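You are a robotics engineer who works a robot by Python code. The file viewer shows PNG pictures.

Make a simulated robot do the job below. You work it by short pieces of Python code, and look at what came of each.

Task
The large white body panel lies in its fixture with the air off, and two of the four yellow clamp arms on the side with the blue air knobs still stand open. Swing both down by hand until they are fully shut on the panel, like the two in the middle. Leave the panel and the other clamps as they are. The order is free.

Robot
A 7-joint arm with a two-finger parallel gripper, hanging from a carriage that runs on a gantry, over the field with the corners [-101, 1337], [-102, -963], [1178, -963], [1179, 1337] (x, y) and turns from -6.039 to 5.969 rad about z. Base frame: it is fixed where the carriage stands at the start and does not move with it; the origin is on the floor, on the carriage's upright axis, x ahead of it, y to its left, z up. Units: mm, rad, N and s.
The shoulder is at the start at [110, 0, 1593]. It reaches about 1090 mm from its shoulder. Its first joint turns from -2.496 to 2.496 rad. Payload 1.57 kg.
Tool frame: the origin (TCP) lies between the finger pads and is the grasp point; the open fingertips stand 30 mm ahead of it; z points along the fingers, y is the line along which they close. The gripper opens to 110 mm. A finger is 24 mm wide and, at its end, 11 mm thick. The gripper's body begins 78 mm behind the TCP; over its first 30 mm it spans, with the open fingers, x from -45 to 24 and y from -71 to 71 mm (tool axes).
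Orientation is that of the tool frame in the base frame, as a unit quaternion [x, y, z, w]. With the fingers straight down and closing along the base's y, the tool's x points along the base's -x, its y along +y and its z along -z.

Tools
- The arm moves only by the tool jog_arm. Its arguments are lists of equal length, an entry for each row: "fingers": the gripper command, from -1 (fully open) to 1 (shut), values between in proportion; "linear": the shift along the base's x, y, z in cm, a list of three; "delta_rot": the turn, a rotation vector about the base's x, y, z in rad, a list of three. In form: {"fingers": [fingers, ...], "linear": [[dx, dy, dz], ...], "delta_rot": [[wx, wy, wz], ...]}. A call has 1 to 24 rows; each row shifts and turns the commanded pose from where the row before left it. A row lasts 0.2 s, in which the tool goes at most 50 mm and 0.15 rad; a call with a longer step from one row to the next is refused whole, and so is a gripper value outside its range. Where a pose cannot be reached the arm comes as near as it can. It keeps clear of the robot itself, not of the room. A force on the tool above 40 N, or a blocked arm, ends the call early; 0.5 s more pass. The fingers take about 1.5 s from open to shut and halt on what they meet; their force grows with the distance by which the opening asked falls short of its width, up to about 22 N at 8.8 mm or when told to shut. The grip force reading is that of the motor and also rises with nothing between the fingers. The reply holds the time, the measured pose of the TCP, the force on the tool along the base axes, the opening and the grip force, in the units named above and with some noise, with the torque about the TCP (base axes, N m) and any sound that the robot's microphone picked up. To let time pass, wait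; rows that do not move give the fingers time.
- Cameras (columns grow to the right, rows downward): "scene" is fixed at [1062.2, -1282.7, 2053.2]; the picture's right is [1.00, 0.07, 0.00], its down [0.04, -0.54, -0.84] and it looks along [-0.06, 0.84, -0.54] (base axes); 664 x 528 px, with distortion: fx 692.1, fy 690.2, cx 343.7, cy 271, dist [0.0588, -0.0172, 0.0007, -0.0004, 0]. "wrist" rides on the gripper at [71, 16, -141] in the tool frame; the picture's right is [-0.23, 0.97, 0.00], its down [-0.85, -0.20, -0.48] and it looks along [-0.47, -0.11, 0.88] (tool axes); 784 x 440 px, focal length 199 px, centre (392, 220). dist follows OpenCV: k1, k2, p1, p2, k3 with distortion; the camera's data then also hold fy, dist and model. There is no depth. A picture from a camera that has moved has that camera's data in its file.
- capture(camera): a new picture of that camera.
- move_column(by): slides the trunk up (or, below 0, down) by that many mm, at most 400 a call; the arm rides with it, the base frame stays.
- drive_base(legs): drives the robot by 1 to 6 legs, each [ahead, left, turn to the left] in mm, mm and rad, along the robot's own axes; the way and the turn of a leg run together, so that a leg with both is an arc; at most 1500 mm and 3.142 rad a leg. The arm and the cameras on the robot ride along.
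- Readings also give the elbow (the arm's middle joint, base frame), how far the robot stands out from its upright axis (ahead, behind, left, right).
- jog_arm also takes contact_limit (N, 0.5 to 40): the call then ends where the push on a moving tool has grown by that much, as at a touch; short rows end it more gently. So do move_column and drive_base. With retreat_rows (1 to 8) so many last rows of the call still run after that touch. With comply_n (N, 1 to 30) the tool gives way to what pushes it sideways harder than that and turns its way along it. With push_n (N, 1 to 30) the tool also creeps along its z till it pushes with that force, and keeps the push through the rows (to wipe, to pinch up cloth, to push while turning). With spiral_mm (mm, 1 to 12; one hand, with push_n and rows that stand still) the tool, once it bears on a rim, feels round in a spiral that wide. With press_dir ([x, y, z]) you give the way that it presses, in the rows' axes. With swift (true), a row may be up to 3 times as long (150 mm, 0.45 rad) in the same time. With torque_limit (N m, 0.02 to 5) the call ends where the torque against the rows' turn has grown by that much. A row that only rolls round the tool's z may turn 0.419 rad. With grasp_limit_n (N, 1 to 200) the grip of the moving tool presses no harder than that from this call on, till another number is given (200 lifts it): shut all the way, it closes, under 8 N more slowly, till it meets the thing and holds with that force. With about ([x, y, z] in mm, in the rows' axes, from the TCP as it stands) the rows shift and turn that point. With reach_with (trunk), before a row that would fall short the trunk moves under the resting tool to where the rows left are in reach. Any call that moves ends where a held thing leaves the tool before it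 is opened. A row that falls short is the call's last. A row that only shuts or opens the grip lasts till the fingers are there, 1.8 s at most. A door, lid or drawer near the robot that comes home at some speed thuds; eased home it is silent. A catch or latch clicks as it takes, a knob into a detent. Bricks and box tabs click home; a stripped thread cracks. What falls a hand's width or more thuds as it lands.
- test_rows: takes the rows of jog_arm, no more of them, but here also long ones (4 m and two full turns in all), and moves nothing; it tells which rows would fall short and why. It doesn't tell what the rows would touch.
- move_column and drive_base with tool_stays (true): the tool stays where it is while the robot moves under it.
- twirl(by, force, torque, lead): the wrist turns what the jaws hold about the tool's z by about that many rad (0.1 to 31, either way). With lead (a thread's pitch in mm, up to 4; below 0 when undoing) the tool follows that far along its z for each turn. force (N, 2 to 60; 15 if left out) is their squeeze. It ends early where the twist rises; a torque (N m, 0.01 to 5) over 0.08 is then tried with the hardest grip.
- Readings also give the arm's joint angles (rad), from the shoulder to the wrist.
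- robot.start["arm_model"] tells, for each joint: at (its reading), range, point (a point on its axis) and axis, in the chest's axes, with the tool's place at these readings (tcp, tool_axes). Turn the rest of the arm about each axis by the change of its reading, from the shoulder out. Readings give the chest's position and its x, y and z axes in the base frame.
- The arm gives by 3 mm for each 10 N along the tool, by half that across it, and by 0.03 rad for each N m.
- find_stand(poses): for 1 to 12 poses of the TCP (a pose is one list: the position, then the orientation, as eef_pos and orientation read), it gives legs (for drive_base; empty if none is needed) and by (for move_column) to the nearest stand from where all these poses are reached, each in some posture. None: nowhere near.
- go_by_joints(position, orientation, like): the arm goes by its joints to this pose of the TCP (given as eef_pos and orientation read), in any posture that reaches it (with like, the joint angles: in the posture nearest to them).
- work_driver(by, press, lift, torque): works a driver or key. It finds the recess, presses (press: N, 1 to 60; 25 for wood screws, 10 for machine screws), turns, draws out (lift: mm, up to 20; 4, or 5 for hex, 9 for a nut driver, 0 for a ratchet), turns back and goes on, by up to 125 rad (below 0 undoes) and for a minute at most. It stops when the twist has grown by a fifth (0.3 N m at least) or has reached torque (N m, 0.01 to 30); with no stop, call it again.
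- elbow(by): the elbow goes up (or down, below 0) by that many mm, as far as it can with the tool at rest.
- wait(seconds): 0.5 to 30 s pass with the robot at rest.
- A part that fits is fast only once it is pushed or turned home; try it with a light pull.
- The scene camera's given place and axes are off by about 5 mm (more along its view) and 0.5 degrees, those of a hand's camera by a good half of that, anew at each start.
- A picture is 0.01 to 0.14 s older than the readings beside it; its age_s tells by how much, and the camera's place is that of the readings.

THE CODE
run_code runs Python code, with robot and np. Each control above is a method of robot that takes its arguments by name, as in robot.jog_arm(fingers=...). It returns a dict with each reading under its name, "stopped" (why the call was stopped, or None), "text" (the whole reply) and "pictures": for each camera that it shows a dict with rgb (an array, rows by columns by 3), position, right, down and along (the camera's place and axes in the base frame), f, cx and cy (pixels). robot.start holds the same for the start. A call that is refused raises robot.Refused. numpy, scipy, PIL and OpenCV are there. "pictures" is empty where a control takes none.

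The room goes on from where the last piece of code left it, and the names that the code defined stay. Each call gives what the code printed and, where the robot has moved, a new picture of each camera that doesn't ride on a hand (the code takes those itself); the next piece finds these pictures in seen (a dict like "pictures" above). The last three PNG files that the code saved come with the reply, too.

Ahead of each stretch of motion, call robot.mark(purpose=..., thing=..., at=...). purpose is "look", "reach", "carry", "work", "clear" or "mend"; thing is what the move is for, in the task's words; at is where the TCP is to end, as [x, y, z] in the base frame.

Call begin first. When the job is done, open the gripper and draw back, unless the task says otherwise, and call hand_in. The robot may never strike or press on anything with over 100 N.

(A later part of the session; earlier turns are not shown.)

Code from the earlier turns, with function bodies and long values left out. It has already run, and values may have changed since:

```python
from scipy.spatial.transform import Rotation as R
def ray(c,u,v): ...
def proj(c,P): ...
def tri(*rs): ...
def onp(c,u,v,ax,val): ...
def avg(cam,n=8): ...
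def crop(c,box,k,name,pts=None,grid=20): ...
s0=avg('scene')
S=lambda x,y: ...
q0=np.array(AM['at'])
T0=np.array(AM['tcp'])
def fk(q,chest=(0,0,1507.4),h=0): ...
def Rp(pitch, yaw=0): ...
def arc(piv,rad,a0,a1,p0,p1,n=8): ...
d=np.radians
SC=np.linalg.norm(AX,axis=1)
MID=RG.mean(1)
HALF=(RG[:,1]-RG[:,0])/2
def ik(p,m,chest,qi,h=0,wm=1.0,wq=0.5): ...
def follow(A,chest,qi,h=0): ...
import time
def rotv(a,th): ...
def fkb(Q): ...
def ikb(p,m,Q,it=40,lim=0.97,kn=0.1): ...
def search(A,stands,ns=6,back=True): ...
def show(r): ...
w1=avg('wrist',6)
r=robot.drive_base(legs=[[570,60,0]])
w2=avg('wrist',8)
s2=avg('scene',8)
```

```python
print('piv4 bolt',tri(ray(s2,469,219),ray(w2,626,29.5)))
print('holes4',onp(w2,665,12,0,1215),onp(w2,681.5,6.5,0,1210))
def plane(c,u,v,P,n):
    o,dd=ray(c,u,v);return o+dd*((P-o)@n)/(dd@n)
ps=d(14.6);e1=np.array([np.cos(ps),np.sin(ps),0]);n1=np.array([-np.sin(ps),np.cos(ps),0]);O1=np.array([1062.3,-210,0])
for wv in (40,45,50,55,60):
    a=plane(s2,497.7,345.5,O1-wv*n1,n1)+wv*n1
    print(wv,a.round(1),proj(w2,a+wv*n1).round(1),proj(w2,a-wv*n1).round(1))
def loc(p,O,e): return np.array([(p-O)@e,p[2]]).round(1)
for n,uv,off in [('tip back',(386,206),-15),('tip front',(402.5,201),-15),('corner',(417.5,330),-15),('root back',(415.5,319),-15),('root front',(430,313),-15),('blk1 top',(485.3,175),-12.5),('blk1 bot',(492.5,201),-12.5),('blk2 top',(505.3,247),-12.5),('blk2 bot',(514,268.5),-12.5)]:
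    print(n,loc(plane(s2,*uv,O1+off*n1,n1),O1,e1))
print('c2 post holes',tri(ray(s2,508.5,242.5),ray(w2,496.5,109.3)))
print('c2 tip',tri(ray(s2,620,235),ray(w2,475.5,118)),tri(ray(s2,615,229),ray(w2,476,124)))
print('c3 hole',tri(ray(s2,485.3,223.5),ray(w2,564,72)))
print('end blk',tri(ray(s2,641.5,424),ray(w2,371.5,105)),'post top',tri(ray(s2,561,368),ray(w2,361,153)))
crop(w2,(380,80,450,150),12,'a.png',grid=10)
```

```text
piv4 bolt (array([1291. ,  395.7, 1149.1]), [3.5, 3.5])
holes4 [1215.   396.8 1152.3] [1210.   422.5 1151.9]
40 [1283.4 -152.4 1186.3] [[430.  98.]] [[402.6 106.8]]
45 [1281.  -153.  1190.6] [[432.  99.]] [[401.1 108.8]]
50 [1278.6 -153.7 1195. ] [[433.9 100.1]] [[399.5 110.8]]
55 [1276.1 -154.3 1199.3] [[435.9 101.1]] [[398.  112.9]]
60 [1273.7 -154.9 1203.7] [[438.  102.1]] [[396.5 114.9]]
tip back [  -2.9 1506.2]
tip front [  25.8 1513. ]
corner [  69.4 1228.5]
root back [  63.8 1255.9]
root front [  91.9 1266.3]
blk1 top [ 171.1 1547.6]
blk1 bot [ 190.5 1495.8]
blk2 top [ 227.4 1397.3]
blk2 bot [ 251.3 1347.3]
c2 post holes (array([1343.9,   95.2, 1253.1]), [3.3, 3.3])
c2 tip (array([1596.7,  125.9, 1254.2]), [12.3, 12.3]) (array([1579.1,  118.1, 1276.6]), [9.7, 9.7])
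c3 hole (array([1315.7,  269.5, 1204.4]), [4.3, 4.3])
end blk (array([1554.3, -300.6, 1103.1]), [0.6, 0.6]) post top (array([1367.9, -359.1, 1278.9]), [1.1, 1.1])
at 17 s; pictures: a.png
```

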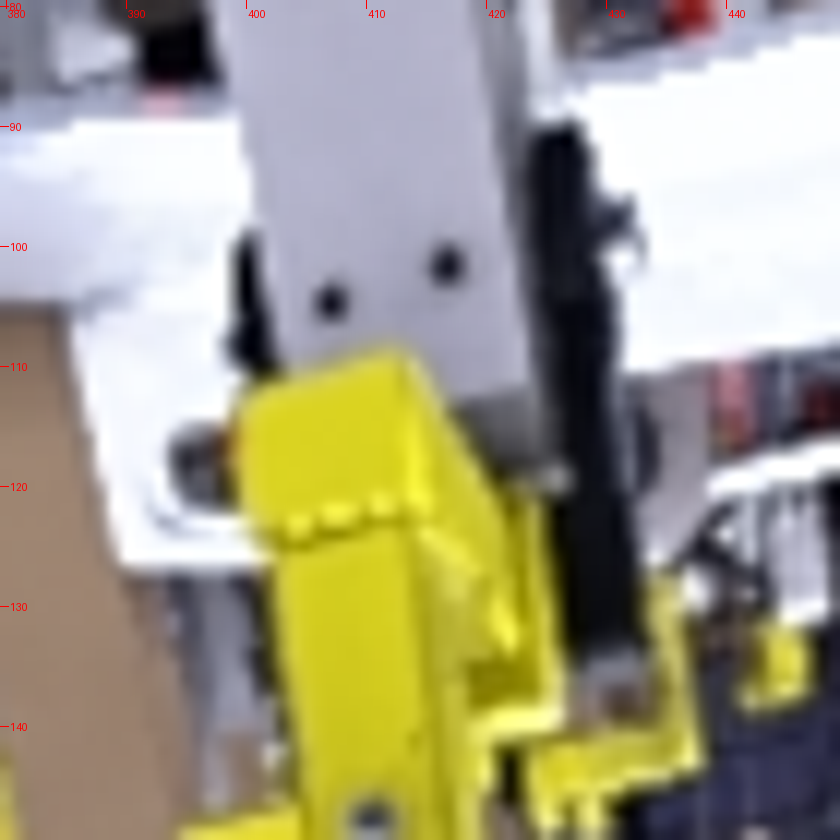

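```python
CL={1:dict(piv=np.array([1280.5,-153,1191.]),yaw=d(14.6),v=124.,tip=363.),4:dict(piv=np.array([1279.5,440.2,1149.]),yaw=d(13.5),v=133.,tip=318.)}
def cp(c,th,u,v,w=0):
    c=CL[c];e=np.array([np.cos(c['yaw']),np.sin(c['yaw']),0]);n=np.array([-e[1],e[0],0]);z=np.array([0,0,1.])
    return c['piv']+(u*np.cos(th)-v*np.sin(th))*e+(u*np.sin(th)+v*np.cos(th))*z+w*n
def seg(a,b,n=8): return np.linspace(np.array(a,float),np.array(b,float),n)
def clamp_pts(c,th):
    v=CL[c]['v'];return np.r_[seg(cp(c,th,85,v),cp(c,th,CL[c]['tip'],v)),seg(cp(c,th,85,v),cp(c,th,85,0),4),seg(cp(c,th,CL[c]['tip']-30,v),cp(c,th,CL[c]['tip']-30,-40),4)]
fixed=np.r_[seg([1355,98,1265],[1590,130,1265]),seg([1330,272,1215],[1570,330,1215]),seg([1368,-359,1279],[1368,-359,1100]),seg([1570,-450,1330],[1570,-150,1330])]
for p in ([1255,-160,1215],[1250,75,1165],[1225,245,1110],[1255,435,1175]): fixed=np.r_[fixed,seg(p,[p[0]-20,p[1],900],6)]
def swing(c,u,p0,p1,n=11,th0=105,th1=0):
    ths=np.linspace(d(th0),d(th1),n)
    return [(cp(c,t,u,CL[c]['v']),Rp(d(p0+(p1-p0)*i/(n-1)),CL[c]['yaw'])) for i,t in enumerate(ths)],ths
def clear(PS,c,ths,other):
    # least distance of the links' centre line to the obstacles
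    out=[]
    for P,th in zip(PS,ths):
        L=np.concatenate([P[:,i,None]+(P[:,i+1]-P[:,i])[:,None]*np.linspace(0,1,4)[None,:,None] for i in range(0,5)],1)
        O=np.r_[fixed,clamp_pts(c,th),other]
        out.append(np.linalg.norm(L[:,:,None]-O,axis=3).min((1,2)))
    return np.min(out,0)
st=[(x,y,1648) for x in (650,725,800,875) for y in (-500,-400,-300,0,75,150,225,300)]
t=time.time()
for u in (250,):
 for (p0,p1) in ((-45,60),(-35,70),(-20,60),(0,50)):
    A,ths=swing(1,u,p0,p1)
    C,E,mar,trav,QS,PS=search(A,st,ns=14)
    cl=clear(PS,1,ths,clamp_pts(4,d(105)))
    i=np.where((E<4)&(cl>95))[0];i=i[np.argsort(mar[i]+0.01*trav[i])]
    seen_=set();print(u,p0,p1,len(i))
    for k in i:
        key=tuple(C[k])+(QS[0,k,5]>0,)
        if key in seen_: continue
        seen_.add(key)
        if len(seen_)>7:break
        print('  ',C[k],round(mar[k],2),round(trav[k],1),round(cl[k]),QS[0,k].round(2),QS[-1,k].round(2))
print(time.time()-t)
```

```text
250 -45 60 170
   [ 725. -500. 1648.] 0.77 10.9 190 [-1.5   0.02  0.15  0.34 -2.1  -0.47  1.93] [-0.73  0.52  0.13  0.09 -0.11 -0.47  0.21]
   [ 650.   75. 1648.] 0.79 11.1 193 [ 1.35  0.1  -0.08  0.31  2.2  -0.53 -1.62] [ 0.02  0.53  0.24  0.08  0.35 -0.5  -0.71]
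   [ 650.  150. 1648.] 0.82 8.3 187 [ 1.51  0.15 -0.14  0.25  2.1  -0.56 -1.61] [ 0.59  0.53 -0.1   0.07  0.31 -0.48 -0.61]
   [ 650. -400. 1648.] 0.81 8.6 175 [-0.3  -0.03 -0.22  0.44 -0.48  0.23  0.06] [-0.29  0.54 -0.06  0.06 -0.08 -0.44  0.16]
   [ 875.  225. 1648.] 0.83 7.6 149 [ 1.29  0.2   0.23  0.25 -0.39  0.56  1.79] [ 0.03  0.4   0.48  0.15 -2.36  0.55  2.15]
   [ 650.    0. 1648.] 0.8 11.9 188 [ 1.25  0.04 -0.07  0.35  2.21 -0.52 -1.68] [-0.11  0.5   0.26  0.13  0.35 -0.53 -0.58]
   [ 725. -500. 1648.] 0.82 11.2 184 [-0.48 -0.03 -0.37  0.4  -0.57  0.29 -0.25] [-0.26  0.52 -0.23  0.1  -0.23 -0.49  0.42]
250 -35 70 85
   [ 725.  225. 1648.] 0.9 8.3 202 [ 1.65  0.21 -0.08  0.24  2.07 -0.59 -1.42] [ 0.86  0.55 -0.23  0.07  0.24 -0.54 -0.61]
   [ 650.    0. 1648.] 0.85 13.0 198 [ 1.24  0.04 -0.01  0.39  2.16 -0.48 -1.54] [-0.02  0.55  0.16  0.06  0.16 -0.53 -0.54]
   [ 875.  225. 1648.] 0.91 8.0 147 [ 1.3   0.21  0.26  0.26 -0.5   0.56  1.84] [ 0.05  0.43  0.44  0.13 -2.61  0.58  2.13]
   [ 875.  150. 1648.] 0.91 9.0 126 [ 1.28  0.13  0.31  0.33 -0.38  0.52  1.78] [-0.16  0.39  0.51  0.17 -2.49  0.59  2.3 ]
   [ 650.   75. 1648.] 0.9 11.4 192 [ 1.33  0.1  -0.02  0.34  2.14 -0.5  -1.48] [ 0.31  0.55  0.    0.05  0.18 -0.52 -0.54]
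   [ 800.  300. 1648.] 0.94 7.3 207 [ 1.79  0.28 -0.07  0.15  2.08 -0.64 -1.46] [ 1.18  0.54 -0.35  0.08  0.26 -0.56 -0.67]
   [ 875.  300. 1648.] 0.95 7.1 166 [ 1.48  0.3   0.13  0.18 -0.75  0.61  1.83] [ 0.32  0.47  0.31  0.1  -2.71  0.56  2.04]
250 -20 60 132
   [ 875.  225. 1648.] 0.86 6.6 147 [ 1.3   0.23  0.31  0.27 -0.66  0.58  1.92] [ 0.08  0.39  0.45  0.16 -2.36  0.56  2.19]
   [ 650.    0. 1648.] 0.82 11.0 197 [ 1.22  0.06  0.11  0.44  2.07 -0.44 -1.26] [-0.18  0.52  0.31  0.1   0.34 -0.51 -0.64]
   [ 650.   75. 1648.] 0.84 9.6 197 [ 1.28  0.12  0.09  0.4   2.06 -0.47 -1.22] [ 0.08  0.51  0.2   0.1   0.35 -0.52 -0.67]
   [ 650.  150. 1648.] 0.85 8.6 198 [ 1.33  0.18  0.07  0.34  2.05 -0.5  -1.25] [ 0.38  0.54  0.05  0.06  0.34 -0.49 -0.71]
   [ 725.  300. 1648.] 0.88 6.7 200 [ 1.65  0.3  -0.04  0.2   1.91 -0.6  -1.37] [ 0.74  0.55 -0.03  0.03  0.42 -0.48 -0.91]
   [ 800.  150. 1648.] 0.88 8.1 153 [ 1.15  0.14  0.34  0.36 -0.6   0.47  1.83] [-0.12  0.42  0.45  0.12 -2.48  0.51  2.25]
   [ 725. -500. 1648.] 0.85 11.7 185 [-1.29  0.03 -0.12  0.47 -1.99 -0.3   1.37] [-0.31  0.51 -0.19  0.11 -0.23 -0.5   0.39]
250 0 50 112
   [ 800.  225. 1648.] 0.82 5.6 157 [ 1.12  0.25  0.38  0.3  -0.93  0.55  2.02] [ 0.17  0.41  0.35  0.14 -2.34  0.49  2.17]
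   [ 650.   75. 1648.] 0.82 8.0 178 [ 1.23  0.17  0.23  0.45  1.97 -0.46 -0.83] [-0.07  0.49  0.33  0.11  0.56 -0.48 -0.78]
   [ 650.    0. 1648.] 0.81 8.5 171 [ 1.21  0.12  0.26  0.52  1.95 -0.42 -0.75] [-0.17  0.46  0.33  0.16  0.55 -0.49 -0.59]
   [ 650.  150. 1648.] 0.83 7.2 179 [ 1.23  0.22  0.22  0.39  1.96 -0.5  -0.93] [ 0.19  0.51  0.22  0.08  0.55 -0.47 -0.85]
   [ 725.   75. 1648.] 0.85 7.3 160 [ 1.44  0.16  0.24  0.46  2.12 -0.51 -0.86] [-0.04  0.4   0.38  0.24  0.78 -0.55 -0.57]
   [ 725.  150. 1648.] 0.86 6.6 167 [ 1.4   0.21  0.23  0.39  2.09 -0.55 -0.94] [ 0.07  0.43  0.37  0.19  0.75 -0.55 -0.77]
   [ 725.  225. 1648.] 0.87 6.1 171 [ 0.96  0.25  0.38  0.29 -1.    0.51  2.  ] [ 0.2   0.49  0.27  0.04 -2.48  0.42  2.07]
11.666135549545288
at 17 s; pictures: none, as the robot has not moved
```

```python
def inplane(c,D,z=1648):
    y=CL[c]['yaw'];sh=CL[c]['piv']-D*np.array([np.cos(y),np.sin(y),0]);return np.array([sh[0]-110,sh[1],z])
def fwd(A,C,q):
    Q=np.array(q,float)[None];QS=[];E=[];PS=[]
    for i,(p,m) in enumerate(A):
        Q,e,P=ikb(p-C,m,Q,it=30,lim=1.0,kn=0.0);QS.append(Q);E.append(e[0]);PS.append(P+C)
    return np.array(QS),np.array(E),np.array(PS)
for c,us in ((1,(250,320)),(4,(275,))):
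 for u in us:
  for (p0,p1) in ((-45,60),(-38,67),(-52,53)):
    for D in (420,470,520,570):
        A,ths=swing(c,u,p0,p1,n=15);C=inplane(c,D)
        QS,E,PS=fwd(A,C,[-0.25,0,0,0.44,0,0.2,0])
        print(c,u,p0,D,C.round(),'err',E.max().round(1),'q2',QS[:,0,1].max().round(2),'q4',QS[:,0,3].min().round(2),QS[:,0,3].max().round(2),'q6',QS[:,0,5].min().round(2),QS[:,0,5].max().round(2),'q3',np.abs(QS[:,0,2]).max().round(2),'q5',np.abs(QS[:,0,4]).max().round(2),'cl',clear(PS,c,ths,np.zeros((1,3))).round())
```

```text
1 250 -45 420 [ 764. -259. 1648.] err 104.2 q2 0.4 q4 0.24 0.65 q6 -0.59 0.32 q3 0.63 q5 1.1 cl [126.]
1 250 -45 470 [ 716. -271. 1648.] err 3.1 q2 0.42 q4 0.28 0.65 q6 -0.64 0.27 q3 0.18 q5 0.35 cl [141.]
1 250 -45 520 [ 667. -284. 1648.] err 0.0 q2 0.46 q4 0.2 0.61 q6 -0.6 0.23 q3 0.12 q5 0.23 cl [156.]
1 250 -45 570 [ 619. -297. 1648.] err 0.0 q2 0.53 q4 0.07 0.57 q6 -0.55 0.2 q3 0.11 q5 0.19 cl [174.]
1 250 -38 420 [ 764. -259. 1648.] err 188.0 q2 0.43 q4 0.09 0.65 q6 -0.4 0.64 q3 0.63 q5 2.86 cl [64.]
1 250 -38 470 [ 716. -271. 1648.] err 43.4 q2 0.48 q4 0.17 0.65 q6 -0.59 0.22 q3 0.63 q5 0.96 cl [170.]
1 250 -38 520 [ 667. -284. 1648.] err 0.0 q2 0.5 q4 0.15 0.63 q6 -0.64 0.18 q3 0.14 q5 0.28 cl [153.]
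1 250 -38 570 [ 619. -297. 1648.] err 21.1 q2 0.59 q4 -0.02 0.59 q6 -0.59 0.14 q3 0.15 q5 0.22 cl [177.]
1 250 -52 420 [ 764. -259. 1648.] err 2.2 q2 0.36 q4 0.31 0.65 q6 -0.58 0.36 q3 0.52 q5 0.75 cl [126.]
1 250 -52 470 [ 716. -271. 1648.] err 0.0 q2 0.39 q4 0.31 0.62 q6 -0.6 0.32 q3 0.12 q5 0.23 cl [137.]
1 250 -52 520 [ 667. -284. 1648.] err 0.0 q2 0.43 q4 0.24 0.59 q6 -0.55 0.28 q3 0.11 q5 0.19 cl [154.]
1 250 -52 570 [ 619. -297. 1648.] err 0.0 q2 0.49 q4 0.14 0.55 q6 -0.5 0.25 q3 0.1 q5 0.17 cl [169.]
1 320 -45 420 [ 764. -259. 1648.] err 165.0 q2 0.46 q4 0.08 0.65 q6 -0.37 0.58 q3 0.63 q5 2.86 cl [38.]
1 320 -45 470 [ 716. -271. 1648.] err 58.2 q2 0.52 q4 0.1 0.65 q6 -0.52 0.21 q3 0.63 q5 0.83 cl [169.]
1 320 -45 520 [ 667. -284. 1648.] err 14.9 q2 0.58 q4 -0.01 0.64 q6 -0.58 0.15 q3 0.11 q5 0.22 cl [131.]
1 320 -45 570 [ 619. -297. 1648.] err 72.1 q2 0.6 q4 -0.03 0.6 q6 -0.53 0.11 q3 0.16 q5 0.18 cl [162.]
1 320 -38 420 [ 764. -259. 1648.] err 168.7 q2 0.48 q4 0.07 0.65 q6 -0.37 0.68 q3 0.63 q5 2.86 cl [22.]
1 320 -38 470 [ 716. -271. 1648.] err 147.1 q2 0.54 q4 -0.02 0.65 q6 -0.36 0.58 q3 0.63 q5 2.86 cl [59.]
1 320 -38 520 [ 667. -284. 1648.] err 54.7 q2 0.58 q4 -0.01 0.65 q6 -0.52 0.1 q3 0.63 q5 0.83 cl [192.]
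1 320 -38 570 [ 619. -297. 1648.] err 110.8 q2 0.59 q4 -0.01 0.63 q6 -0.58 0.05 q3 0.17 q5 0.22 cl [152.]
1 320 -52 420 [ 764. -259. 1648.] err 81.9 q2 0.44 q4 0.19 0.65 q6 -0.51 0.31 q3 0.63 q5 0.81 cl [127.]
1 320 -52 470 [ 716. -271. 1648.] err 1.6 q2 0.46 q4 0.18 0.65 q6 -0.53 0.25 q3 0.35 q5 0.49 cl [136.]
1 320 -52 520 [ 667. -284. 1648.] err 0.0 q2 0.52 q4 0.08 0.62 q6 -0.52 0.2 q3 0.1 q5 0.18 cl [141.]
1 320 -52 570 [ 619. -297. 1648.] err 48.1 q2 0.54 q4 0.06 0.58 q6 -0.47 0.17 q3 0.09 q5 0.15 cl [160.]
4 275 -45 420 [ 761.  342. 1648.] err 6.8 q2 0.4 q4 0.21 0.65 q6 -0.55 0.36 q3 0.63 q5 0.85 cl [167.]
4 275 -45 470 [ 712.  330. 1648.] err 0.0 q2 0.42 q4 0.24 0.63 q6 -0.6 0.31 q3 0.13 q5 0.25 cl [142.]
4 275 -45 520 [ 664.  319. 1648.] err 0.0 q2 0.48 q4 0.14 0.6 q6 -0.56 0.27 q3 0.11 q5 0.2 cl [162.]
4 275 -45 570 [ 615.  307. 1648.] err 32.7 q2 0.59 q4 -0.07 0.56 q6 -0.51 0.23 q3 0.1 q5 0.18 cl [179.]
4 275 -38 420 [ 761.  342. 1648.] err 137.0 q2 0.42 q4 0.09 0.65 q6 -0.38 0.59 q3 0.63 q5 2.86 cl [79.]
4 275 -38 470 [ 712.  330. 1648.] err 3.2 q2 0.48 q4 0.14 0.65 q6 -0.57 0.26 q3 0.59 q5 0.84 cl [183.]
4 275 -38 520 [ 664.  319. 1648.] err 0.0 q2 0.53 q4 0.06 0.62 q6 -0.61 0.22 q3 0.13 q5 0.25 cl [159.]
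4 275 -38 570 [ 615.  307. 1648.] err 76.9 q2 0.55 q4 0.01 0.58 q6 -0.56 0.18 q3 0.12 q5 0.2 cl [185.]
4 275 -52 420 [ 761.  342. 1648.] err 0.0 q2 0.35 q4 0.34 0.64 q6 -0.6 0.4 q3 0.12 q5 0.23 cl [126.]
4 275 -52 470 [ 712.  330. 1648.] err 0.0 q2 0.39 q4 0.27 0.61 q6 -0.56 0.35 q3 0.11 q5 0.19 cl [142.]
4 275 -52 520 [ 664.  319. 1648.] err 0.0 q2 0.44 q4 0.19 0.57 q6 -0.51 0.32 q3 0.1 q5 0.17 cl [158.]
4 275 -52 570 [ 615.  307. 1648.] err 0.0 q2 0.53 q4 0.03 0.54 q6 -0.46 0.29 q3 0.09 q5 0.15 cl [174.]
at 17 s; pictures: none, as the robot has not moved
```

```python
U1=260;A,ths=swing(1,U1,-45,60,n=15);C1=inplane(1,530)
G,MG=A[0];pre=G-120*MG[:,2];print(G.round(),pre.round(),C1.round())
qc=np.array(r['joint angles']);ch=np.array(r['chest position'])
Q,e,P=ikb(pre-C1,MG,np.array([[-0.25,0,0,0.44,0,0.2,0]]),kn=0);print(Q.round(2),e,(P+C1).round())
Pp,_,M=fkb(qc+(Q-qc)*np.linspace(0,1,9)[:,None]);T=Pp[:,7]+ch
dv=T[-1]-T[0];dv/=np.linalg.norm(dv)
print(np.c_[T.round(),np.linalg.norm(np.cross(T-T[0],dv),axis=1).round(),(Pp[:,3]+ch).round()])
qpre=Q[0]
tgt=ch+pre-C1
Mc=R.from_quat(r['orientation'])
print(robot.test_rows(fingers=[-1],linear=[list((tgt-r['eef_pos'])/10)],delta_rot=[list((R.from_matrix(MG)*Mc.inv()).as_rotvec())])['text'])
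```

```text
[1099. -200. 1410.] [1017. -222. 1325.] [ 658. -287. 1648.]
[[-0.19 -0.13  0.04  0.4   0.03  0.38  0.06]] [3.92845273e-13] [[[ 768. -287. 1733.]
  [ 867. -267. 1578.]
  [ 817. -251. 1461.]
  [ 648. -303. 1288.]
  [ 708. -291. 1266.]
  [ 858. -263. 1160.]
  [ 899. -252. 1203.]
  [1017. -222. 1325.]]]
[[ 709. -130. 1396.    0.  491.  111. 1379.]
 [ 758. -128. 1412.   42.  498.   71. 1353.]
 [ 803. -116. 1423.   74.  515.   41. 1330.]
 [ 842.  -96. 1428.   96.  538.   24. 1310.]
 [ 877.  -69. 1424.  107.  559.   19. 1295.]
 [ 907.  -33. 1412.  105.  574.   24. 1285.]
 [ 928.   12. 1390.   88.  578.   34. 1280.]
 [ 936.   67. 1361.   54.  572.   43. 1281.]
 [ 926.  127. 1325.    0.  556.   46. 1288.]]
every row is in reach
at 17 s; pictures: scene
```

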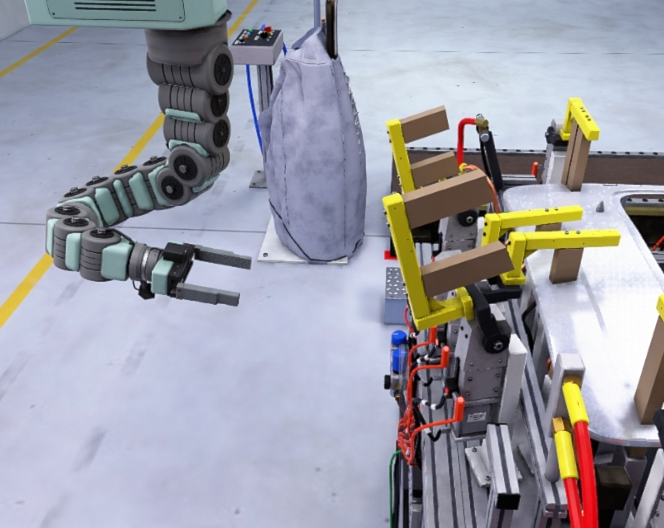

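```python
_,W0,M0=fkb(np.zeros((1,7)));W0=W0[0].round();M0=M0[0].round();print(W0,M0)
JI=[0,1,1,1,2,2,3,3,3,3,4,5,5,5,6];LL=[85,65,65,65,65,65,65,65,65,65,60,65,65,60,173]
def fk2(Q):
    n=len(Q);Rm=np.tile(np.eye(3),(n,1,1));p=np.tile([110,0,85.],(n,1));P=np.zeros((n,16,3));W=np.zeros((n,15,3))
    for k,(j,l) in enumerate(zip(JI,LL)):
        P[:,k]=p;W[:,k]=Rm@W0[j];Rm=Rm@rotv(W0[j],Q[:,j]);p=p-l*Rm[:,:,2]
    P[:,15]=p
    return P,W,Rm@M0
print(fk2(q0[None])[0][0,-1],T0);print(fk2(qc[None])[0][0,-1]+ch,r['eef_pos'])
SM=np.zeros((15,7));SM[range(15),JI]=1;SM/=SC
def ikb(p,m,Q,it=40,lim=0.97,kn=0.1):
    Q=Q.copy();n=len(Q);p=np.broadcast_to(p,(n,3));m=np.broadcast_to(m,(n,3,3))
    for k in range(it):
        P,W,M=fk2(Q)
        e=np.c_[(p-P[:,15])/300,R.from_matrix(m@M.transpose(0,2,1)).as_rotvec()]
        J=np.concatenate([np.cross(W,P[:,15:16]-P[:,:15])/300,W],2).transpose(0,2,1)@SM
        u=(Q-MID)/HALF
        wt=np.clip(1-(np.abs(u)/lim)**6,0.05,1)
        Jw=J*wt[:,None,:]
        Pi=Jw.transpose(0,2,1)@np.linalg.inv(Jw@J.transpose(0,2,1)+1e-3*np.eye(6))
        g=-kn*u**3*(1 if k<it-4 else 0)
        dq=(Pi@(e-(J@g[:,:,None])[:,:,0])[:,:,None])[:,:,0]+g
        dq*=np.minimum(1,0.4/(np.abs(dq).max(1,keepdims=True)+1e-9))
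        Q=np.clip(Q+dq/SC,MID-lim*HALF,MID+lim*HALF)
    P,W,M=fk2(Q)
    err=np.linalg.norm(p-P[:,15],axis=1)+200*R.from_matrix(m@M.transpose(0,2,1)).magnitude()
    return Q,err,P
def clear(PS,c,ths,other):
    out=[]
    for P,th in zip(PS,ths):
        O=np.r_[fixed,clamp_pts(c,th),other]
        out.append(np.linalg.norm(P[:,:14,None]-O,axis=3).min((1,2)))
    return np.min(out,0)
for c,us in ((1,(250,)),(4,(250,))):
 for u in us:
  for (p0,p1) in ((-45,60),(-52,53),(-35,45)):
    for D in (470,520,570,620,670):
        A,ths=swing(c,u,p0,p1,n=15);C=inplane(c,D)
        QS,E,PS=fwd(A,C,[-0.25,0,0,0.44,0,0.2,0])
        print(c,u,p0,D,C.round(),'err',E[0].round(),E.max().round(1),E[-1].round(),'q2',QS[:,0,1].min().round(2),QS[:,0,1].max().round(2),'q4',QS[:,0,3].min().round(2),QS[:,0,3].max().round(2),'q6',QS[:,0,5].min().round(2),QS[:,0,5].max().round(2),'q3',np.abs(QS[:,0,2]).max().round(2),'q5',np.abs(QS[:,0,4]).max().round(2),'cl',clear(PS,c,ths,np.zeros((1,3))).round())
```

```text
[[ 0.  0. -1.]
 [ 0. -1.  0.]
 [-1. -0.  0.]
 [ 0. -1.  0.]
 [-0. -0. -1.]
 [-0. -1.  0.]
 [-0. -0. -1.]] [[-1.  0. -0.]
 [ 0.  1. -0.]
 [ 0. -0. -1.]]
[ 504.6066896  -418.86646862 -508.31002304] [ 504.9 -419.3 -508.2]
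[ 787.07136103 -237.89372422 1350.66878442] [788.3, -239.0, 1351.5]
1 250 -45 470 [ 716. -271. 1648.] err 0.0 1336.5 0.0 q2 -0.42 0.31 q4 0.3 0.65 q6 -0.68 0.32 q3 0.6 q5 0.89 cl [194.]
1 250 -45 520 [ 667. -284. 1648.] err 0.0 171.7 0.0 q2 -0.21 0.37 q4 0.28 0.65 q6 -0.6 0.29 q3 0.0 q5 0.0 cl [149.]
1 250 -45 570 [ 619. -297. 1648.] err 0.0 23.1 0.0 q2 -0.15 0.46 q4 0.12 0.65 q6 -0.55 0.27 q3 0.0 q5 0.0 cl [194.]
1 250 -45 620 [ 571. -309. 1648.] err 0.0 42.6 43.0 q2 -0.1 0.53 q4 -0.0 0.61 q6 -0.49 0.26 q3 0.16 q5 0.04 cl [196.]
1 250 -45 670 [ 522. -322. 1648.] err 0.0 92.4 92.0 q2 -0.05 0.54 q4 -0.01 0.56 q6 -0.43 0.26 q3 0.15 q5 0.04 cl [197.]
1 250 -52 470 [ 716. -271. 1648.] err 0.0 229.9 0.0 q2 -0.23 0.27 q4 0.41 0.65 q6 -0.61 0.38 q3 0.0 q5 0.0 cl [118.]
1 250 -52 520 [ 667. -284. 1648.] err 0.0 66.9 0.0 q2 -0.18 0.33 q4 0.32 0.65 q6 -0.55 0.36 q3 0.0 q5 0.0 cl [162.]
1 250 -52 570 [ 619. -297. 1648.] err 0.0 0.0 0.0 q2 -0.13 0.4 q4 0.21 0.62 q6 -0.5 0.34 q3 0.0 q5 0.0 cl [187.]
1 250 -52 620 [ 571. -309. 1648.] err 0.0 24.4 24.0 q2 -0.08 0.52 q4 0.01 0.58 q6 -0.44 0.34 q3 0.05 q5 0.01 cl [184.]
1 250 -52 670 [ 522. -322. 1648.] err 0.0 61.8 62.0 q2 -0.03 0.55 q4 -0.05 0.52 q6 -0.38 0.34 q3 0.0 q5 0.0 cl [187.]
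1 250 -35 470 [ 716. -271. 1648.] err 0.0 1416.5 0.0 q2 -0.42 0.21 q4 0.38 0.65 q6 -0.68 0.23 q3 0.62 q5 1.17 cl [165.]
1 250 -35 520 [ 667. -284. 1648.] err 0.0 191.1 0.0 q2 -0.24 0.28 q4 0.36 0.65 q6 -0.52 0.2 q3 0.0 q5 0.0 cl [150.]
1 250 -35 570 [ 619. -297. 1648.] err 0.0 48.2 0.0 q2 -0.19 0.34 q4 0.26 0.65 q6 -0.47 0.17 q3 0.0 q5 0.0 cl [165.]
1 250 -35 620 [ 571. -309. 1648.] err 0.0 0.0 0.0 q2 -0.14 0.44 q4 0.11 0.62 q6 -0.42 0.16 q3 0.0 q5 0.0 cl [165.]
1 250 -35 670 [ 522. -322. 1648.] err 0.0 37.9 38.0 q2 -0.09 0.49 q4 0.03 0.57 q6 -0.37 0.15 q3 0.0 q5 0.0 cl [170.]
4 250 -45 470 [ 712.  330. 1648.] err 0.0 284.8 0.0 q2 -0.26 0.29 q4 0.37 0.65 q6 -0.62 0.38 q3 0.0 q5 0.0 cl [126.]
4 250 -45 520 [ 664.  319. 1648.] err 0.0 101.2 0.0 q2 -0.21 0.35 q4 0.27 0.65 q6 -0.57 0.35 q3 0.0 q5 0.0 cl [169.]
4 250 -45 570 [ 615.  307. 1648.] err 0.0 0.0 0.0 q2 -0.16 0.45 q4 0.1 0.64 q6 -0.52 0.33 q3 0.0 q5 0.0 cl [202.]
4 250 -45 620 [ 567.  295. 1648.] err 0.0 48.0 48.0 q2 -0.11 0.52 q4 -0.0 0.59 q6 -0.47 0.32 q3 0.18 q5 0.06 cl [201.]
4 250 -45 670 [ 518.  284. 1648.] err 0.0 99.4 99.0 q2 -0.06 0.52 q4 -0.0 0.54 q6 -0.41 0.32 q3 0.18 q5 0.07 cl [202.]
4 250 -52 470 [ 712.  330. 1648.] err 0.0 140.3 0.0 q2 -0.23 0.26 q4 0.4 0.65 q6 -0.58 0.44 q3 0.0 q5 0.01 cl [138.]
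4 250 -52 520 [ 664.  319. 1648.] err 0.0 12.1 0.0 q2 -0.18 0.31 q4 0.31 0.65 q6 -0.53 0.42 q3 0.0 q5 0.0 cl [182.]
4 250 -52 570 [ 615.  307. 1648.] err 0.0 0.0 0.0 q2 -0.13 0.39 q4 0.19 0.61 q6 -0.47 0.4 q3 0.0 q5 0.0 cl [186.]
4 250 -52 620 [ 567.  295. 1648.] err 0.0 17.5 18.0 q2 -0.08 0.54 q4 -0.06 0.56 q6 -0.42 0.4 q3 0.0 q5 0.0 cl [186.]
4 250 -52 670 [ 518.  284. 1648.] err 0.0 65.6 66.0 q2 -0.03 0.53 q4 -0.03 0.51 q6 -0.35 0.4 q3 0.0 q5 0.0 cl [186.]
4 250 -35 470 [ 712.  330. 1648.] err 0.0 265.9 0.0 q2 -0.29 0.22 q4 0.43 0.65 q6 -0.53 0.29 q3 0.0 q5 0.0 cl [130.]
4 250 -35 520 [ 664.  319. 1648.] err 0.0 111.4 0.0 q2 -0.24 0.27 q4 0.35 0.65 q6 -0.49 0.26 q3 0.0 q5 0.0 cl [165.]
4 250 -35 570 [ 615.  307. 1648.] err 0.0 0.0 0.0 q2 -0.19 0.33 q4 0.25 0.64 q6 -0.45 0.23 q3 0.0 q5 0.0 cl [165.]
4 250 -35 620 [ 567.  295. 1648.] err 0.0 0.0 0.0 q2 -0.14 0.44 q4 0.08 0.6 q6 -0.4 0.22 q3 0.0 q5 0.0 cl [165.]
4 250 -35 670 [ 518.  284. 1648.] err 0.0 50.1 50.0 q2 -0.09 0.51 q4 -0.02 0.55 q6 -0.35 0.21 q3 0.0 q5 0.0 cl [170.]
at 17 s; pictures: none, as the robot has not moved
```

```python
st=[(x,y,1648) for x in (575,650,725,800,875) for y in (-525,-450,-375,-300,-200,-100,0,75,150,225,300)]
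t=time.time()
for u in (240,):
 for (p0,p1) in ((-52,53),(-45,60),(-35,70),(-20,60)):
    A,ths=swing(1,u,p0,p1,n=15)
    C,E,mar,trav,QS,PS=search(A,st,ns=12)
    cl=clear(PS,1,ths,clamp_pts(4,d(105)))
    jump=np.abs(np.diff(QS,axis=0)*SC).max((0,2))
    i=np.where((E<4)&(cl>110)&(jump<0.55))[0];i=i[np.argsort(mar[i]+0.01*trav[i])]
    seen_=set();print(u,p0,p1,len(i))
    for k in i:
        key=tuple(C[k])+(QS[-1,k,5]>0,)
        if key in seen_: continue
        seen_.add(key)
        if len(seen_)>9:break
        print('  ',C[k],round(mar[k],2),round(trav[k],1),round(cl[k]),QS[0,k].round(2),QS[-1,k].round(2))
print(time.time()-t)
```

```text
240 -52 53 108
   [ 575.    0. 1648.] 0.79 11.9 187 [ 1.16 -0.   -0.18  0.33  2.13 -0.54 -1.92] [ 0.01  0.46  0.14  0.1   0.38 -0.41 -0.56]
   [ 725. -525. 1648.] 0.81 11.9 187 [-1.57 -0.05  0.16  0.38 -2.19 -0.52  1.92] [-0.34  0.4  -0.24  0.19 -0.46 -0.47  0.42]
   [ 575. -100. 1648.] 0.82 12.0 187 [ 0.94 -0.07 -0.21  0.38  2.11 -0.51 -2.02] [ 0.01  0.42  0.04  0.16  0.23 -0.44 -0.32]
   [ 650. -450. 1648.] 0.84 10.5 187 [-0.41 -0.09 -0.28  0.39 -0.45  0.4  -0.17] [-0.26  0.44 -0.17  0.13 -0.28 -0.41  0.32]
   [ 650.   75. 1648.] 0.86 9.0 187 [ 1.37  0.02 -0.13  0.31  2.21 -0.58 -1.74] [ 0.71  0.36 -0.27  0.24  0.07 -0.51 -0.52]
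   [ 650.    0. 1648.] 0.84 10.9 187 [ 1.24 -0.05 -0.12  0.37  2.23 -0.56 -1.77] [-0.19  0.33  0.36  0.27  0.71 -0.52 -0.39]
   [ 575. -200. 1648.] 0.87 8.8 187 [-0.15 -0.09  0.2   0.41  0.33  0.37  0.09] [-0.18  0.43  0.07  0.15  0.16 -0.42 -0.18]
   [ 650.  150. 1648.] 0.89 8.3 187 [ 1.45  0.1  -0.12  0.23  2.21 -0.61 -1.79] [ 0.66  0.41 -0.14  0.19  0.29 -0.49 -0.63]
   [ 650.  150. 1648.] 0.87 10.6 187 [ 0.93  0.1   0.15  0.23 -0.35  0.57  1.21] [-0.04  0.45  0.35  0.11 -2.5   0.47  2.29]
240 -45 60 60
   [ 650.   75. 1648.] 0.81 10.5 202 [ 1.35  0.01 -0.08  0.35  2.19 -0.55 -1.66] [ 0.05  0.41  0.22  0.2   0.47 -0.54 -0.56]
   [ 650.  150. 1648.] 0.85 8.9 202 [ 1.44  0.09 -0.09  0.27  2.16 -0.58 -1.69] [ 0.5   0.45 -0.04  0.14  0.3  -0.5  -0.64]
   [ 725.   75. 1648.] 0.87 9.9 202 [ 1.46 -0.01 -0.02  0.37  2.32 -0.58 -1.55] [-0.09  0.31  0.45  0.31  0.89 -0.59 -0.39]
   [ 725. -525. 1648.] 0.87 11.3 202 [-1.55 -0.06  0.12  0.42 -2.15 -0.49  1.82] [-0.64  0.44  0.    0.16 -0.19 -0.49  0.36]
   [ 725.  150. 1648.] 0.89 9.2 202 [ 1.5   0.07 -0.02  0.3   2.31 -0.61 -1.58] [ 0.05  0.35  0.38  0.26  0.78 -0.59 -0.59]
   [ 650.    0. 1648.] 0.88 11.3 202 [ 1.24 -0.06 -0.08  0.41  2.19 -0.53 -1.68] [-0.08  0.37  0.24  0.25  0.48 -0.56 -0.4 ]
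   [ 800.  150. 1648.] 0.93 8.7 202 [ 1.55  0.06  0.07  0.3   2.48 -0.64 -1.51] [ 0.13  0.27  0.49  0.36  1.14 -0.61 -0.4 ]
   [ 725.  225. 1648.] 0.94 8.8 202 [ 1.51  0.16 -0.01  0.19  2.3  -0.64 -1.68] [ 0.28  0.4   0.25  0.21  0.6  -0.57 -0.78]
   [ 725.  225. 1648.] 0.93 9.6 202 [ 1.17  0.15  0.17  0.18 -0.51  0.64  1.41] [ 0.06  0.43  0.39  0.15 -2.5   0.54  2.24]
240 -35 70 33
   [ 650.   75. 1648.] 0.83 12.8 219 [ 1.33  0.01 -0.02  0.4   2.15 -0.52 -1.52] [ 0.06  0.51  0.16  0.07  0.22 -0.5  -0.62]
   [ 725.  150. 1648.] 0.89 10.9 219 [ 1.5   0.07  0.04  0.34  2.26 -0.58 -1.48] [-0.19  0.46  0.44  0.13  0.44 -0.57 -0.81]
   [ 725.   75. 1648.] 0.92 11.2 219 [ 1.49 -0.01  0.04  0.41  2.28 -0.56 -1.44] [-0.35  0.39  0.51  0.19  0.61 -0.61 -0.61]
   [ 725.  150. 1648.] 0.93 10.8 219 [ 1.13  0.05  0.28  0.32 -0.41  0.54  1.47] [-0.1   0.43  0.4   0.17 -2.66  0.59  2.4 ]
   [ 800.  150. 1648.] 0.95 9.5 219 [ 1.58  0.07  0.11  0.33  2.41 -0.62 -1.43] [-0.15  0.32  0.58  0.28  0.98 -0.65 -0.55]
   [ 800.  150. 1648.] 0.96 9.9 219 [ 1.23  0.04  0.33  0.3  -0.32  0.59  1.52] [-0.15  0.32  0.58  0.27 -2.16  0.65  2.59]
   [ 875.  150. 1648.] 0.97 8.9 216 [ 1.54  0.07  0.25  0.29  2.67 -0.66 -1.44] [ 0.13  0.25  0.6   0.4   1.35 -0.66 -0.29]
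   [ 800.  225. 1648.] 0.96 9.9 181 [ 1.47  0.15  0.16  0.23  2.44 -0.65 -1.53] [-0.14  0.4   0.55  0.17  0.67 -0.62 -0.89]
   [ 800.   75. 1648.] 0.97 9.8 217 [ 1.63 -0.01  0.12  0.4   2.44 -0.6  -1.38] [-0.15  0.28  0.58  0.34  1.11 -0.66 -0.28]
240 -20 60 60
   [ 650.  150. 1648.] 0.8 9.2 202 [ 1.36  0.08  0.08  0.39  2.08 -0.51 -1.35] [ 0.19  0.47  0.18  0.11  0.42 -0.49 -0.74]
   [ 650.   75. 1648.] 0.82 9.5 202 [ 1.34  0.01  0.09  0.46  2.08 -0.48 -1.3 ] [-0.06  0.42  0.29  0.18  0.51 -0.53 -0.6 ]
   [ 725.  150. 1648.] 0.85 8.1 202 [ 1.5   0.07  0.13  0.39  2.2  -0.56 -1.31] [-0.    0.35  0.41  0.25  0.8  -0.58 -0.61]
   [ 725.  225. 1648.] 0.87 7.4 202 [ 1.48  0.15  0.12  0.3   2.16 -0.59 -1.4 ] [ 0.36  0.4   0.19  0.22  0.56 -0.58 -0.75]
   [ 725.  225. 1648.] 0.87 8.3 202 [ 1.18  0.14  0.32  0.27 -0.64  0.57  1.63] [ 0.06  0.43  0.39  0.14 -2.5   0.54  2.24]
   [ 800.  150. 1648.] 0.89 7.4 202 [ 1.61  0.08  0.19  0.38  2.35 -0.6  -1.3 ] [ 0.13  0.27  0.49  0.36  1.14 -0.61 -0.4 ]
   [ 725.   75. 1648.] 0.9 8.7 202 [ 1.53 -0.    0.13  0.47  2.22 -0.53 -1.26] [-0.08  0.31  0.44  0.31  0.88 -0.59 -0.39]
   [ 800.  225. 1648.] 0.92 7.2 198 [ 1.29  0.14  0.34  0.25 -0.59  0.63  1.66] [ 0.08  0.32  0.51  0.27 -2.09  0.6   2.44]
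   [ 800.  225. 1648.] 0.93 7.0 202 [ 1.52  0.15  0.2   0.28  2.32 -0.64 -1.4 ] [ 0.17  0.32  0.46  0.29  1.01 -0.61 -0.66]
10.175943374633789
at 17 s; pictures: none, as the robot has not moved
```

```python
Ds=np.arange(380,861,20)
print(' '*16,' '.join(str(x)[0] for x in Ds));print(' '*16,' '.join(str(x)[1] for x in Ds))
for c,u,p0 in ((1,310,-35),(1,310,-45),(4,275,-35)):
    A,ths=swing(c,u,p0,p0+105,n=15)
    Cs=np.array([inplane(c,D) for D in Ds]);Q=np.tile([-CL[c]['yaw'],0,0,0.4,0,0.2,0],(len(Ds),1))
    for (p,m),th in zip(A,ths):
        Qn,e,P=ikb(p-Cs,m,Q,it=40,lim=0.94,kn=0)
        good=(e<2)&(np.abs(Qn[:,2])<0.05)
        print('%d %d %4d %4d  '%(c,u,p0,round(np.degrees(th))),' '.join('#' if g else '.' for g in good))
```

```text
3 4 4 4 4 4 5 5 5 5 5 6 6 6 6 6 7 7 7 7 7 8 8 8 8
                 8 0 2 4 6 8 0 2 4 6 8 0 2 4 6 8 0 2 4 6 8 0 2 4 6
1 310  -35  105   . . . . . . . . . . . # # # # # # # # # # # # # #
1 310  -35   98   . . . . . . . . . . . . . . # # # # # # # # # # #
1 310  -35   90   . . . . . . . . . . . . . . . # # # # # # # # # #
1 310  -35   83   . . . . . . . . . . . . . . . # # # # # # # # # #
1 310  -35   75   . . . . . . . . . . . . . . . # # # # # # # # # #
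1 310  -35   68   . . . . . . . . . . . . . # # # # # # # # # # # #
1 310  -35   60   . . . . . . . . . . . # # # # # # # # # # # # # #
1 310  -35   53   . . . . . . . . . # # # # # # # # # # # # # # # #
1 310  -35   45   . . . . . . . # # # # # # # # # # # # # # # . . .
1 310  -35   37   . . . . . . . # # # # # # # # # # # # . . . . . .
1 310  -35   30   . . . . . . . # # # # # # # # # # . . . . . . . .
1 310  -35   22   . . . . . . # # # # # # # # . . . . . . . . . . .
1 310  -35   15   . . . . . # # # # # # . . . . . . . . . . . . . .
1 310  -35    7   . . . . # # # # . . . . . . . . . . . . . . . . .
1 310  -35    0   . . # # # # . . . . . . . . . . . . . . . . . . .
1 310  -45  105   # # # # # # # # # # # # # # # # # # # # # # # # #
1 310  -45   98   . . . . . . . . . . # # # # # # # # # # # # # # #
1 310  -45   90   . . . . . . . . . . . . # # # # # # # # # # # # #
1 310  -45   83   . . . . . . . . . . . . . # # # # # # # # # # # #
1 310  -45   75   . . . . . . . . . . . . . # # # # # # # # # # # #
1 310  -45   68   . . . . . . . . . . . . # # # # # # # # # # # # #
1 310  -45   60   . . . . . . . . . . . # # # # # # # # # # # # # #
1 310  -45   53   . . . . . . . . . # # # # # # # # # # # # # # # #
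1 310  -45   45   . . . . . . . # # # # # # # # # # # # # # # # . .
1 310  -45   37   . . . . . # # # # # # # # # # # # # # # # . . . .
1 310  -45   30   . . . # # # # # # # # # # # # # # # . . . . . . .
1 310  -45   22   . . . . # # # # # # # # # # # . . . . . . . . . .
1 310  -45   15   . . . # # # # # # # # # # . . . . . . . . . . . .
1 310  -45    7   . . . # # # # # # # . . . . . . . . . . . . . . .
1 310  -45    0   . . # # # # # # . . . . . . . . . . . . . . . . .
4 275  -35  105   # # # # # # # # # # # # # # # # # # # # # # # # #
4 275  -35   98   . . . . . . . . # # # # # # # # # # # # # # # # #
4 275  -35   90   . . . . . . . . . . . . # # # # # # # # # # # # #
4 275  -35   83   . . . . . . . . . . . . . # # # # # # # # # # # #
4 275  -35   75   . . . . . . . . . . . . . . # # # # # # # # # # #
4 275  -35   68   . . . . . . . . . . . . . # # # # # # # # # # # #
4 275  -35   60   . . . . . . . . . . . . # # # # # # # # # # # # #
4 275  -35   53   . . . . . . . . . . # # # # # # # # # # # # # # #
4 275  -35   45   . . . . . . . . # # # # # # # # # # # # # # # # .
4 275  -35   37   . . . . . . # # # # # # # # # # # # # # # . . . .
4 275  -35   30   . . . . . . . # # # # # # # # # # # . . . . . . .
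4 275  -35   22   . . . . . . . # # # # # # # # # . . . . . . . . .
4 275  -35   15   . . . . . . # # # # # # # . . . . . . . . . . . .
4 275  -35    7   . . . . . # # # # # . . . . . . . . . . . . . . .
4 275  -35    0   . . . # # # # . . . . . . . . . . . . . . . . . .
at 17 s; pictures: none, as the robot has not moved
```

```python
st_=robot.capture(camera='wrist');cur=r
def rows_from(poses,p,M):
    L=[];W=[]
    for pp,mm in poses:
        L.append(list((np.array(pp)-p)/10));W.append(list(R.from_matrix(mm@M.T).as_rotvec()));p=np.array(pp);M=mm
    return L,W
def test(poses,state):
    L,W=rows_from(poses,np.array(state['eef_pos']),R.from_quat(state['orientation']).as_matrix())
    return robot.test_rows(fingers=[-1]*len(L),linear=L,delta_rot=W)['text']
def gp(c,u,p0,th): return cp(c,d(th),u,CL[c]['v']),Rp(d(p0+105-th),CL[c]['yaw'])
def seq(c,u,p0,Ca,Cb,thm,ch):
    G,M=gp(c,u,p0,105);pre=G-110*M[:,2]
    out=[(pre,M),(pre-(Ca-ch),M)]
    for th in np.linspace(105,thm,9): p,m=gp(c,u,p0,th);out.append((p-(Ca-ch),m))
    for th in np.linspace(thm,-2,6): p,m=gp(c,u,p0,th);out.append((p-(Cb-ch),m))
    return out
for name,p0,Ca,Cb,thm in [('inplane',-45,inplane(1,650),inplane(1,490),35),
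   ('stay',-40,ch+[0,.1,0],np.array([750,63,1648.]),45),('stay',-40,ch+[0,.1,0],np.array([780,150,1648.]),55),
   ('one',-45,np.array([700,130,1648.]),np.array([700,130.1,1648.]),45),('one',-45,np.array([725,200,1648.]),np.array([725,200.1,1648.]),45)]:
    print(name,p0,Ca.round(),Cb.round(),test(seq(1,310,p0,Ca,Cb,thm,ch),cur)[:420]);print()
```

```text
inplane -45 [ 541. -317. 1648.] [ 696. -277. 1648.] would fall short: row 7, 8, 9, 10, 11, 12, 13, 14, 15, 16, 17 (row 7: joint 3, 5 at its end (1 is at the shoulder); short by 34.0 mm and 0.105 rad; another posture of the arm reaches the last pose; with reach_with the robot looks for a place from which the rows are in reach)

stay -40 [ 566.   62. 1648.] [ 750.   63. 1648.] every row is in reach

stay -40 [ 566.   62. 1648.] [ 780.  150. 1648.] every row is in reach

one -45 [ 700.  130. 1648.] [ 700.  130. 1648.] every row is in reach

one -45 [ 725.  200. 1648.] [ 725.  200. 1648.] would fall short: row 2 (row 2: joint 6 at its end (1 is at the shoulder); short by 9.0 mm and 0.0 rad; another posture of the arm reaches the last pose; with reach_with the robot looks for a place from which the rows are in reach)
at 17 s; pictures: scene
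```

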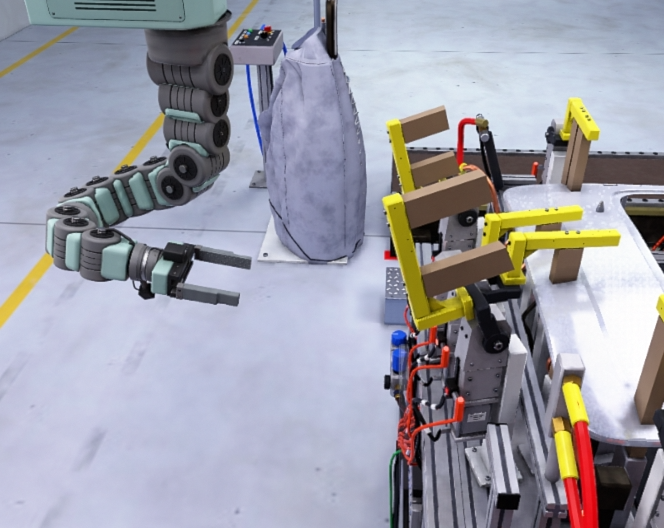

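```python
def seq1(c,u,p0,Ca,ch,n=12):
    G,M=gp(c,u,p0,105);pre=G-100*M[:,2]
    out=[(pre-(Ca-ch),M)]
    for th in np.linspace(105,-3,n): p,m=gp(c,u,p0,th);out.append((p-(Ca-ch),m))
    return out
for p0 in (-45,-35):
  print(p0)
  for y in (40,90,140,190):
    print(y,[('ok' if 'every' in (t_:=test(seq1(1,310,p0,np.array([x,y,1648.]),ch),cur)) else t_[22:34]) for x in (660,700,740,780,820)])
```

```text
-45
40 ['13 (row 13: ', '8, 9, 10 (ro', '8, 9, 10, 11', '6, 7, 8, 9, ', '6, 7, 8, 9, ']
90 ['13 (row 13: ', 'ok', 'ok', 'ok', '9, 10, 11 (r']
140 ['13 (row 13: ', 'ok', 'ok', 'ok', '1 (row 1: jo']
190 ['12, 13 (row ', '13 (row 13: ', 'ok', '1 (row 1: jo', '1 (row 1: jo']
-35
40 ['7, 8, 9, 12,', '7, 8, 9, 10,', '6, 7 (row 6:', '5, 6, 7, 8, ', '5, 6, 7, 8, ']
90 ['12, 13 (row ', '13 (row 13: ', '13 (row 13: ', '8, 9, 10 (ro', '8, 9, 10, 11']
140 ['12, 13 (row ', '13 (row 13: ', '13 (row 13: ', 'ok', '1 (row 1: jo']
190 ['12, 13 (row ', '13 (row 13: ', '13 (row 13: ', '1 (row 1: jo', '1 (row 1: jo']
at 17 s; pictures: scene
```

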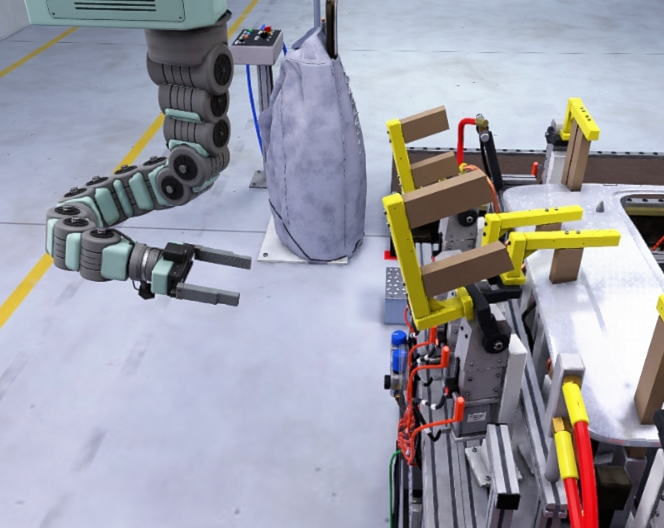

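```python
Ca=np.array([735,125,1648.]);Q=qc[None].copy()
G,MG=gp(1,310,-45,105);pre=G-100*MG[:,2]
p_=np.array(cur['eef_pos'])-ch;m_=R.from_quat(cur['orientation']);rv=(R.from_matrix(MG)*m_.inv()).as_rotvec()
for t in np.linspace(0,1,10): Q,e,P=ikb(p_+t*(pre-Ca-p_),(R.from_rotvec(rv*t)*m_).as_matrix(),Q,it=8,lim=1,kn=0.02)
for th in np.linspace(105,0,22):
    p,m=gp(1,310,-45,th);Q,e,P=ikb(p-Ca,m,Q,it=8,lim=1,kn=0.02)
    if round(th)%15==0: print(round(th),e.round(),Q[0].round(2),(P[0,[6,9,12]]+Ca).round().ravel(),clear([P+Ca],1,[d(th)],clamp_pts(4,d(105))).round())
```

```text
105 [0.] [ 1.19  0.03  0.26  0.38 -0.27  0.49  1.52] [ 807.   89. 1334.  797.  -63. 1227.  880. -226. 1254.] [202.]
90 [0.] [ 1.15  0.04  0.36  0.47 -0.37  0.37  1.7 ] [ 796.   72. 1345.  793.  -98. 1282.  910. -226. 1352.] [202.]
75 [0.] [ 1.04  0.08  0.5   0.51 -0.51  0.27  1.99] [ 799.   35. 1366.  814. -142. 1354.  964. -219. 1439.] [202.]
60 [0.] [ 0.82  0.14  0.6   0.52 -0.83  0.24  2.44] [ 831.   -2. 1391.  873. -172. 1423. 1037. -206. 1509.] [202.]
45 [0.] [ 0.54  0.19  0.59  0.48 -1.27  0.33  2.79] [ 894.  -18. 1404.  968. -175. 1453. 1126. -186. 1555.] [202.]
30 [0.] [ 0.23  0.25  0.57  0.4  -1.59  0.45  2.83] [ 965.    0. 1419. 1070. -143. 1469. 1221. -160. 1576.] [202.]
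15 [0.] [-0.04  0.31  0.51  0.3  -2.    0.53  2.68] [1032.   45. 1442. 1166.  -83. 1481. 1318. -128. 1575.] [202.]
0 [0.] [-0.09  0.42  0.35  0.17 -2.57  0.53  2.47] [1091.   82. 1489. 1252.  -22. 1507. 1414.  -97. 1552.] [202.]
at 17 s; pictures: none, as the robot has not moved
```

```python
def pose(s): return np.array(s['eef_pos'],float),R.from_quat(s['orientation']).as_matrix()
def interp(p,M,p2,M2,step=35,rstep=0.11):
    rv=R.from_matrix(M2@M.T).as_rotvec()
    n=int(max(1,np.ceil(np.linalg.norm(p2-p)/step),np.ceil(np.linalg.norm(rv)/rstep)))
    return [(p+(p2-p)*k/n,R.from_rotvec(rv*k/n).as_matrix()@M) for k in range(1,n+1)]
def jog(poses,f,state,**kw):
    L,W=rows_from(poses,*pose(state))
    F=list(f) if hasattr(f,'__len__') else [f]*len(L)
    s=robot.jog_arm(fingers=[float(x) for x in F],linear=[[float(x) for x in l] for l in L],delta_rot=[[float(x) for x in w_] for w_ in W],**kw);show(s);return s
robot.mark(purpose='reach',thing='near open yellow clamp arm',at=[float(x) for x in pre])
bx,by,bh=cur['robot x, y, heading']
cur=robot.drive_base(legs=[[735-566.2,125-61.9,0]]);show(cur)
ch=np.array(cur['chest position'])
tt=test(seq1(1,310,-45,ch,ch),cur);print(tt)
if 'every' in tt:
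    cur=jog(interp(*pose(cur),pre,MG),-0.4,cur)
    w3=avg('wrist',6);s3=avg('scene',4)
    pts=np.array([cp(1,d(105),u,139,w_) for u in (85,200,310,363) for w_ in (-15,15)])
    crop(w3,(200,0,600,330),3,'a.png',pts=proj(w3,pts))
```

```text
{'time': 19.1, 'stopped': None, 'eef_pos': [955.2, -176.5, 1351.7], 'orientation': [-0.001, 0.765, 0.0, 0.644], 'wrist_force': [0.4, 0.5, 0.2], 'torque': [0.0, 0.02, 0.0], 'width': 109.8, 'grip_force': 0.1, 'joint angles': [1.901, 0.021, 0.634, 0.515, -0.438, 0.489, 1.791], 'elbow': [611.8, 27.8, 1363.9], 'chest position': [735.6, 123.9, 1649.2], 'robot x, y, heading': [735.9, 127.9, 0.004], 'trunk travel left (down, up)': [-587.0, 8.0]}
every row is in reach
{'time': 21.3, 'stopped': None, 'eef_pos': [1019.0, -221.3, 1389.2], 'orientation': [-0.047, 0.378, 0.117, 0.917], 'wrist_force': [0.4, 0.1, -0.2], 'torque': [-0.01, 0.01, 0.02], 'width': 77.1, 'grip_force': 0.2, 'joint angles': [1.491, 0.058, 0.134, 0.29, -0.534, 0.641, 1.611], 'elbow': [790.8, -57.5, 1198.4], 'chest position': [736.0, 124.2, 1649.7], 'robot x, y, heading': [736.4, 128.2, 0.004], 'trunk travel left (down, up)': [-587.0, 8.0]}
at 21 s; pictures: scene, a.png
```

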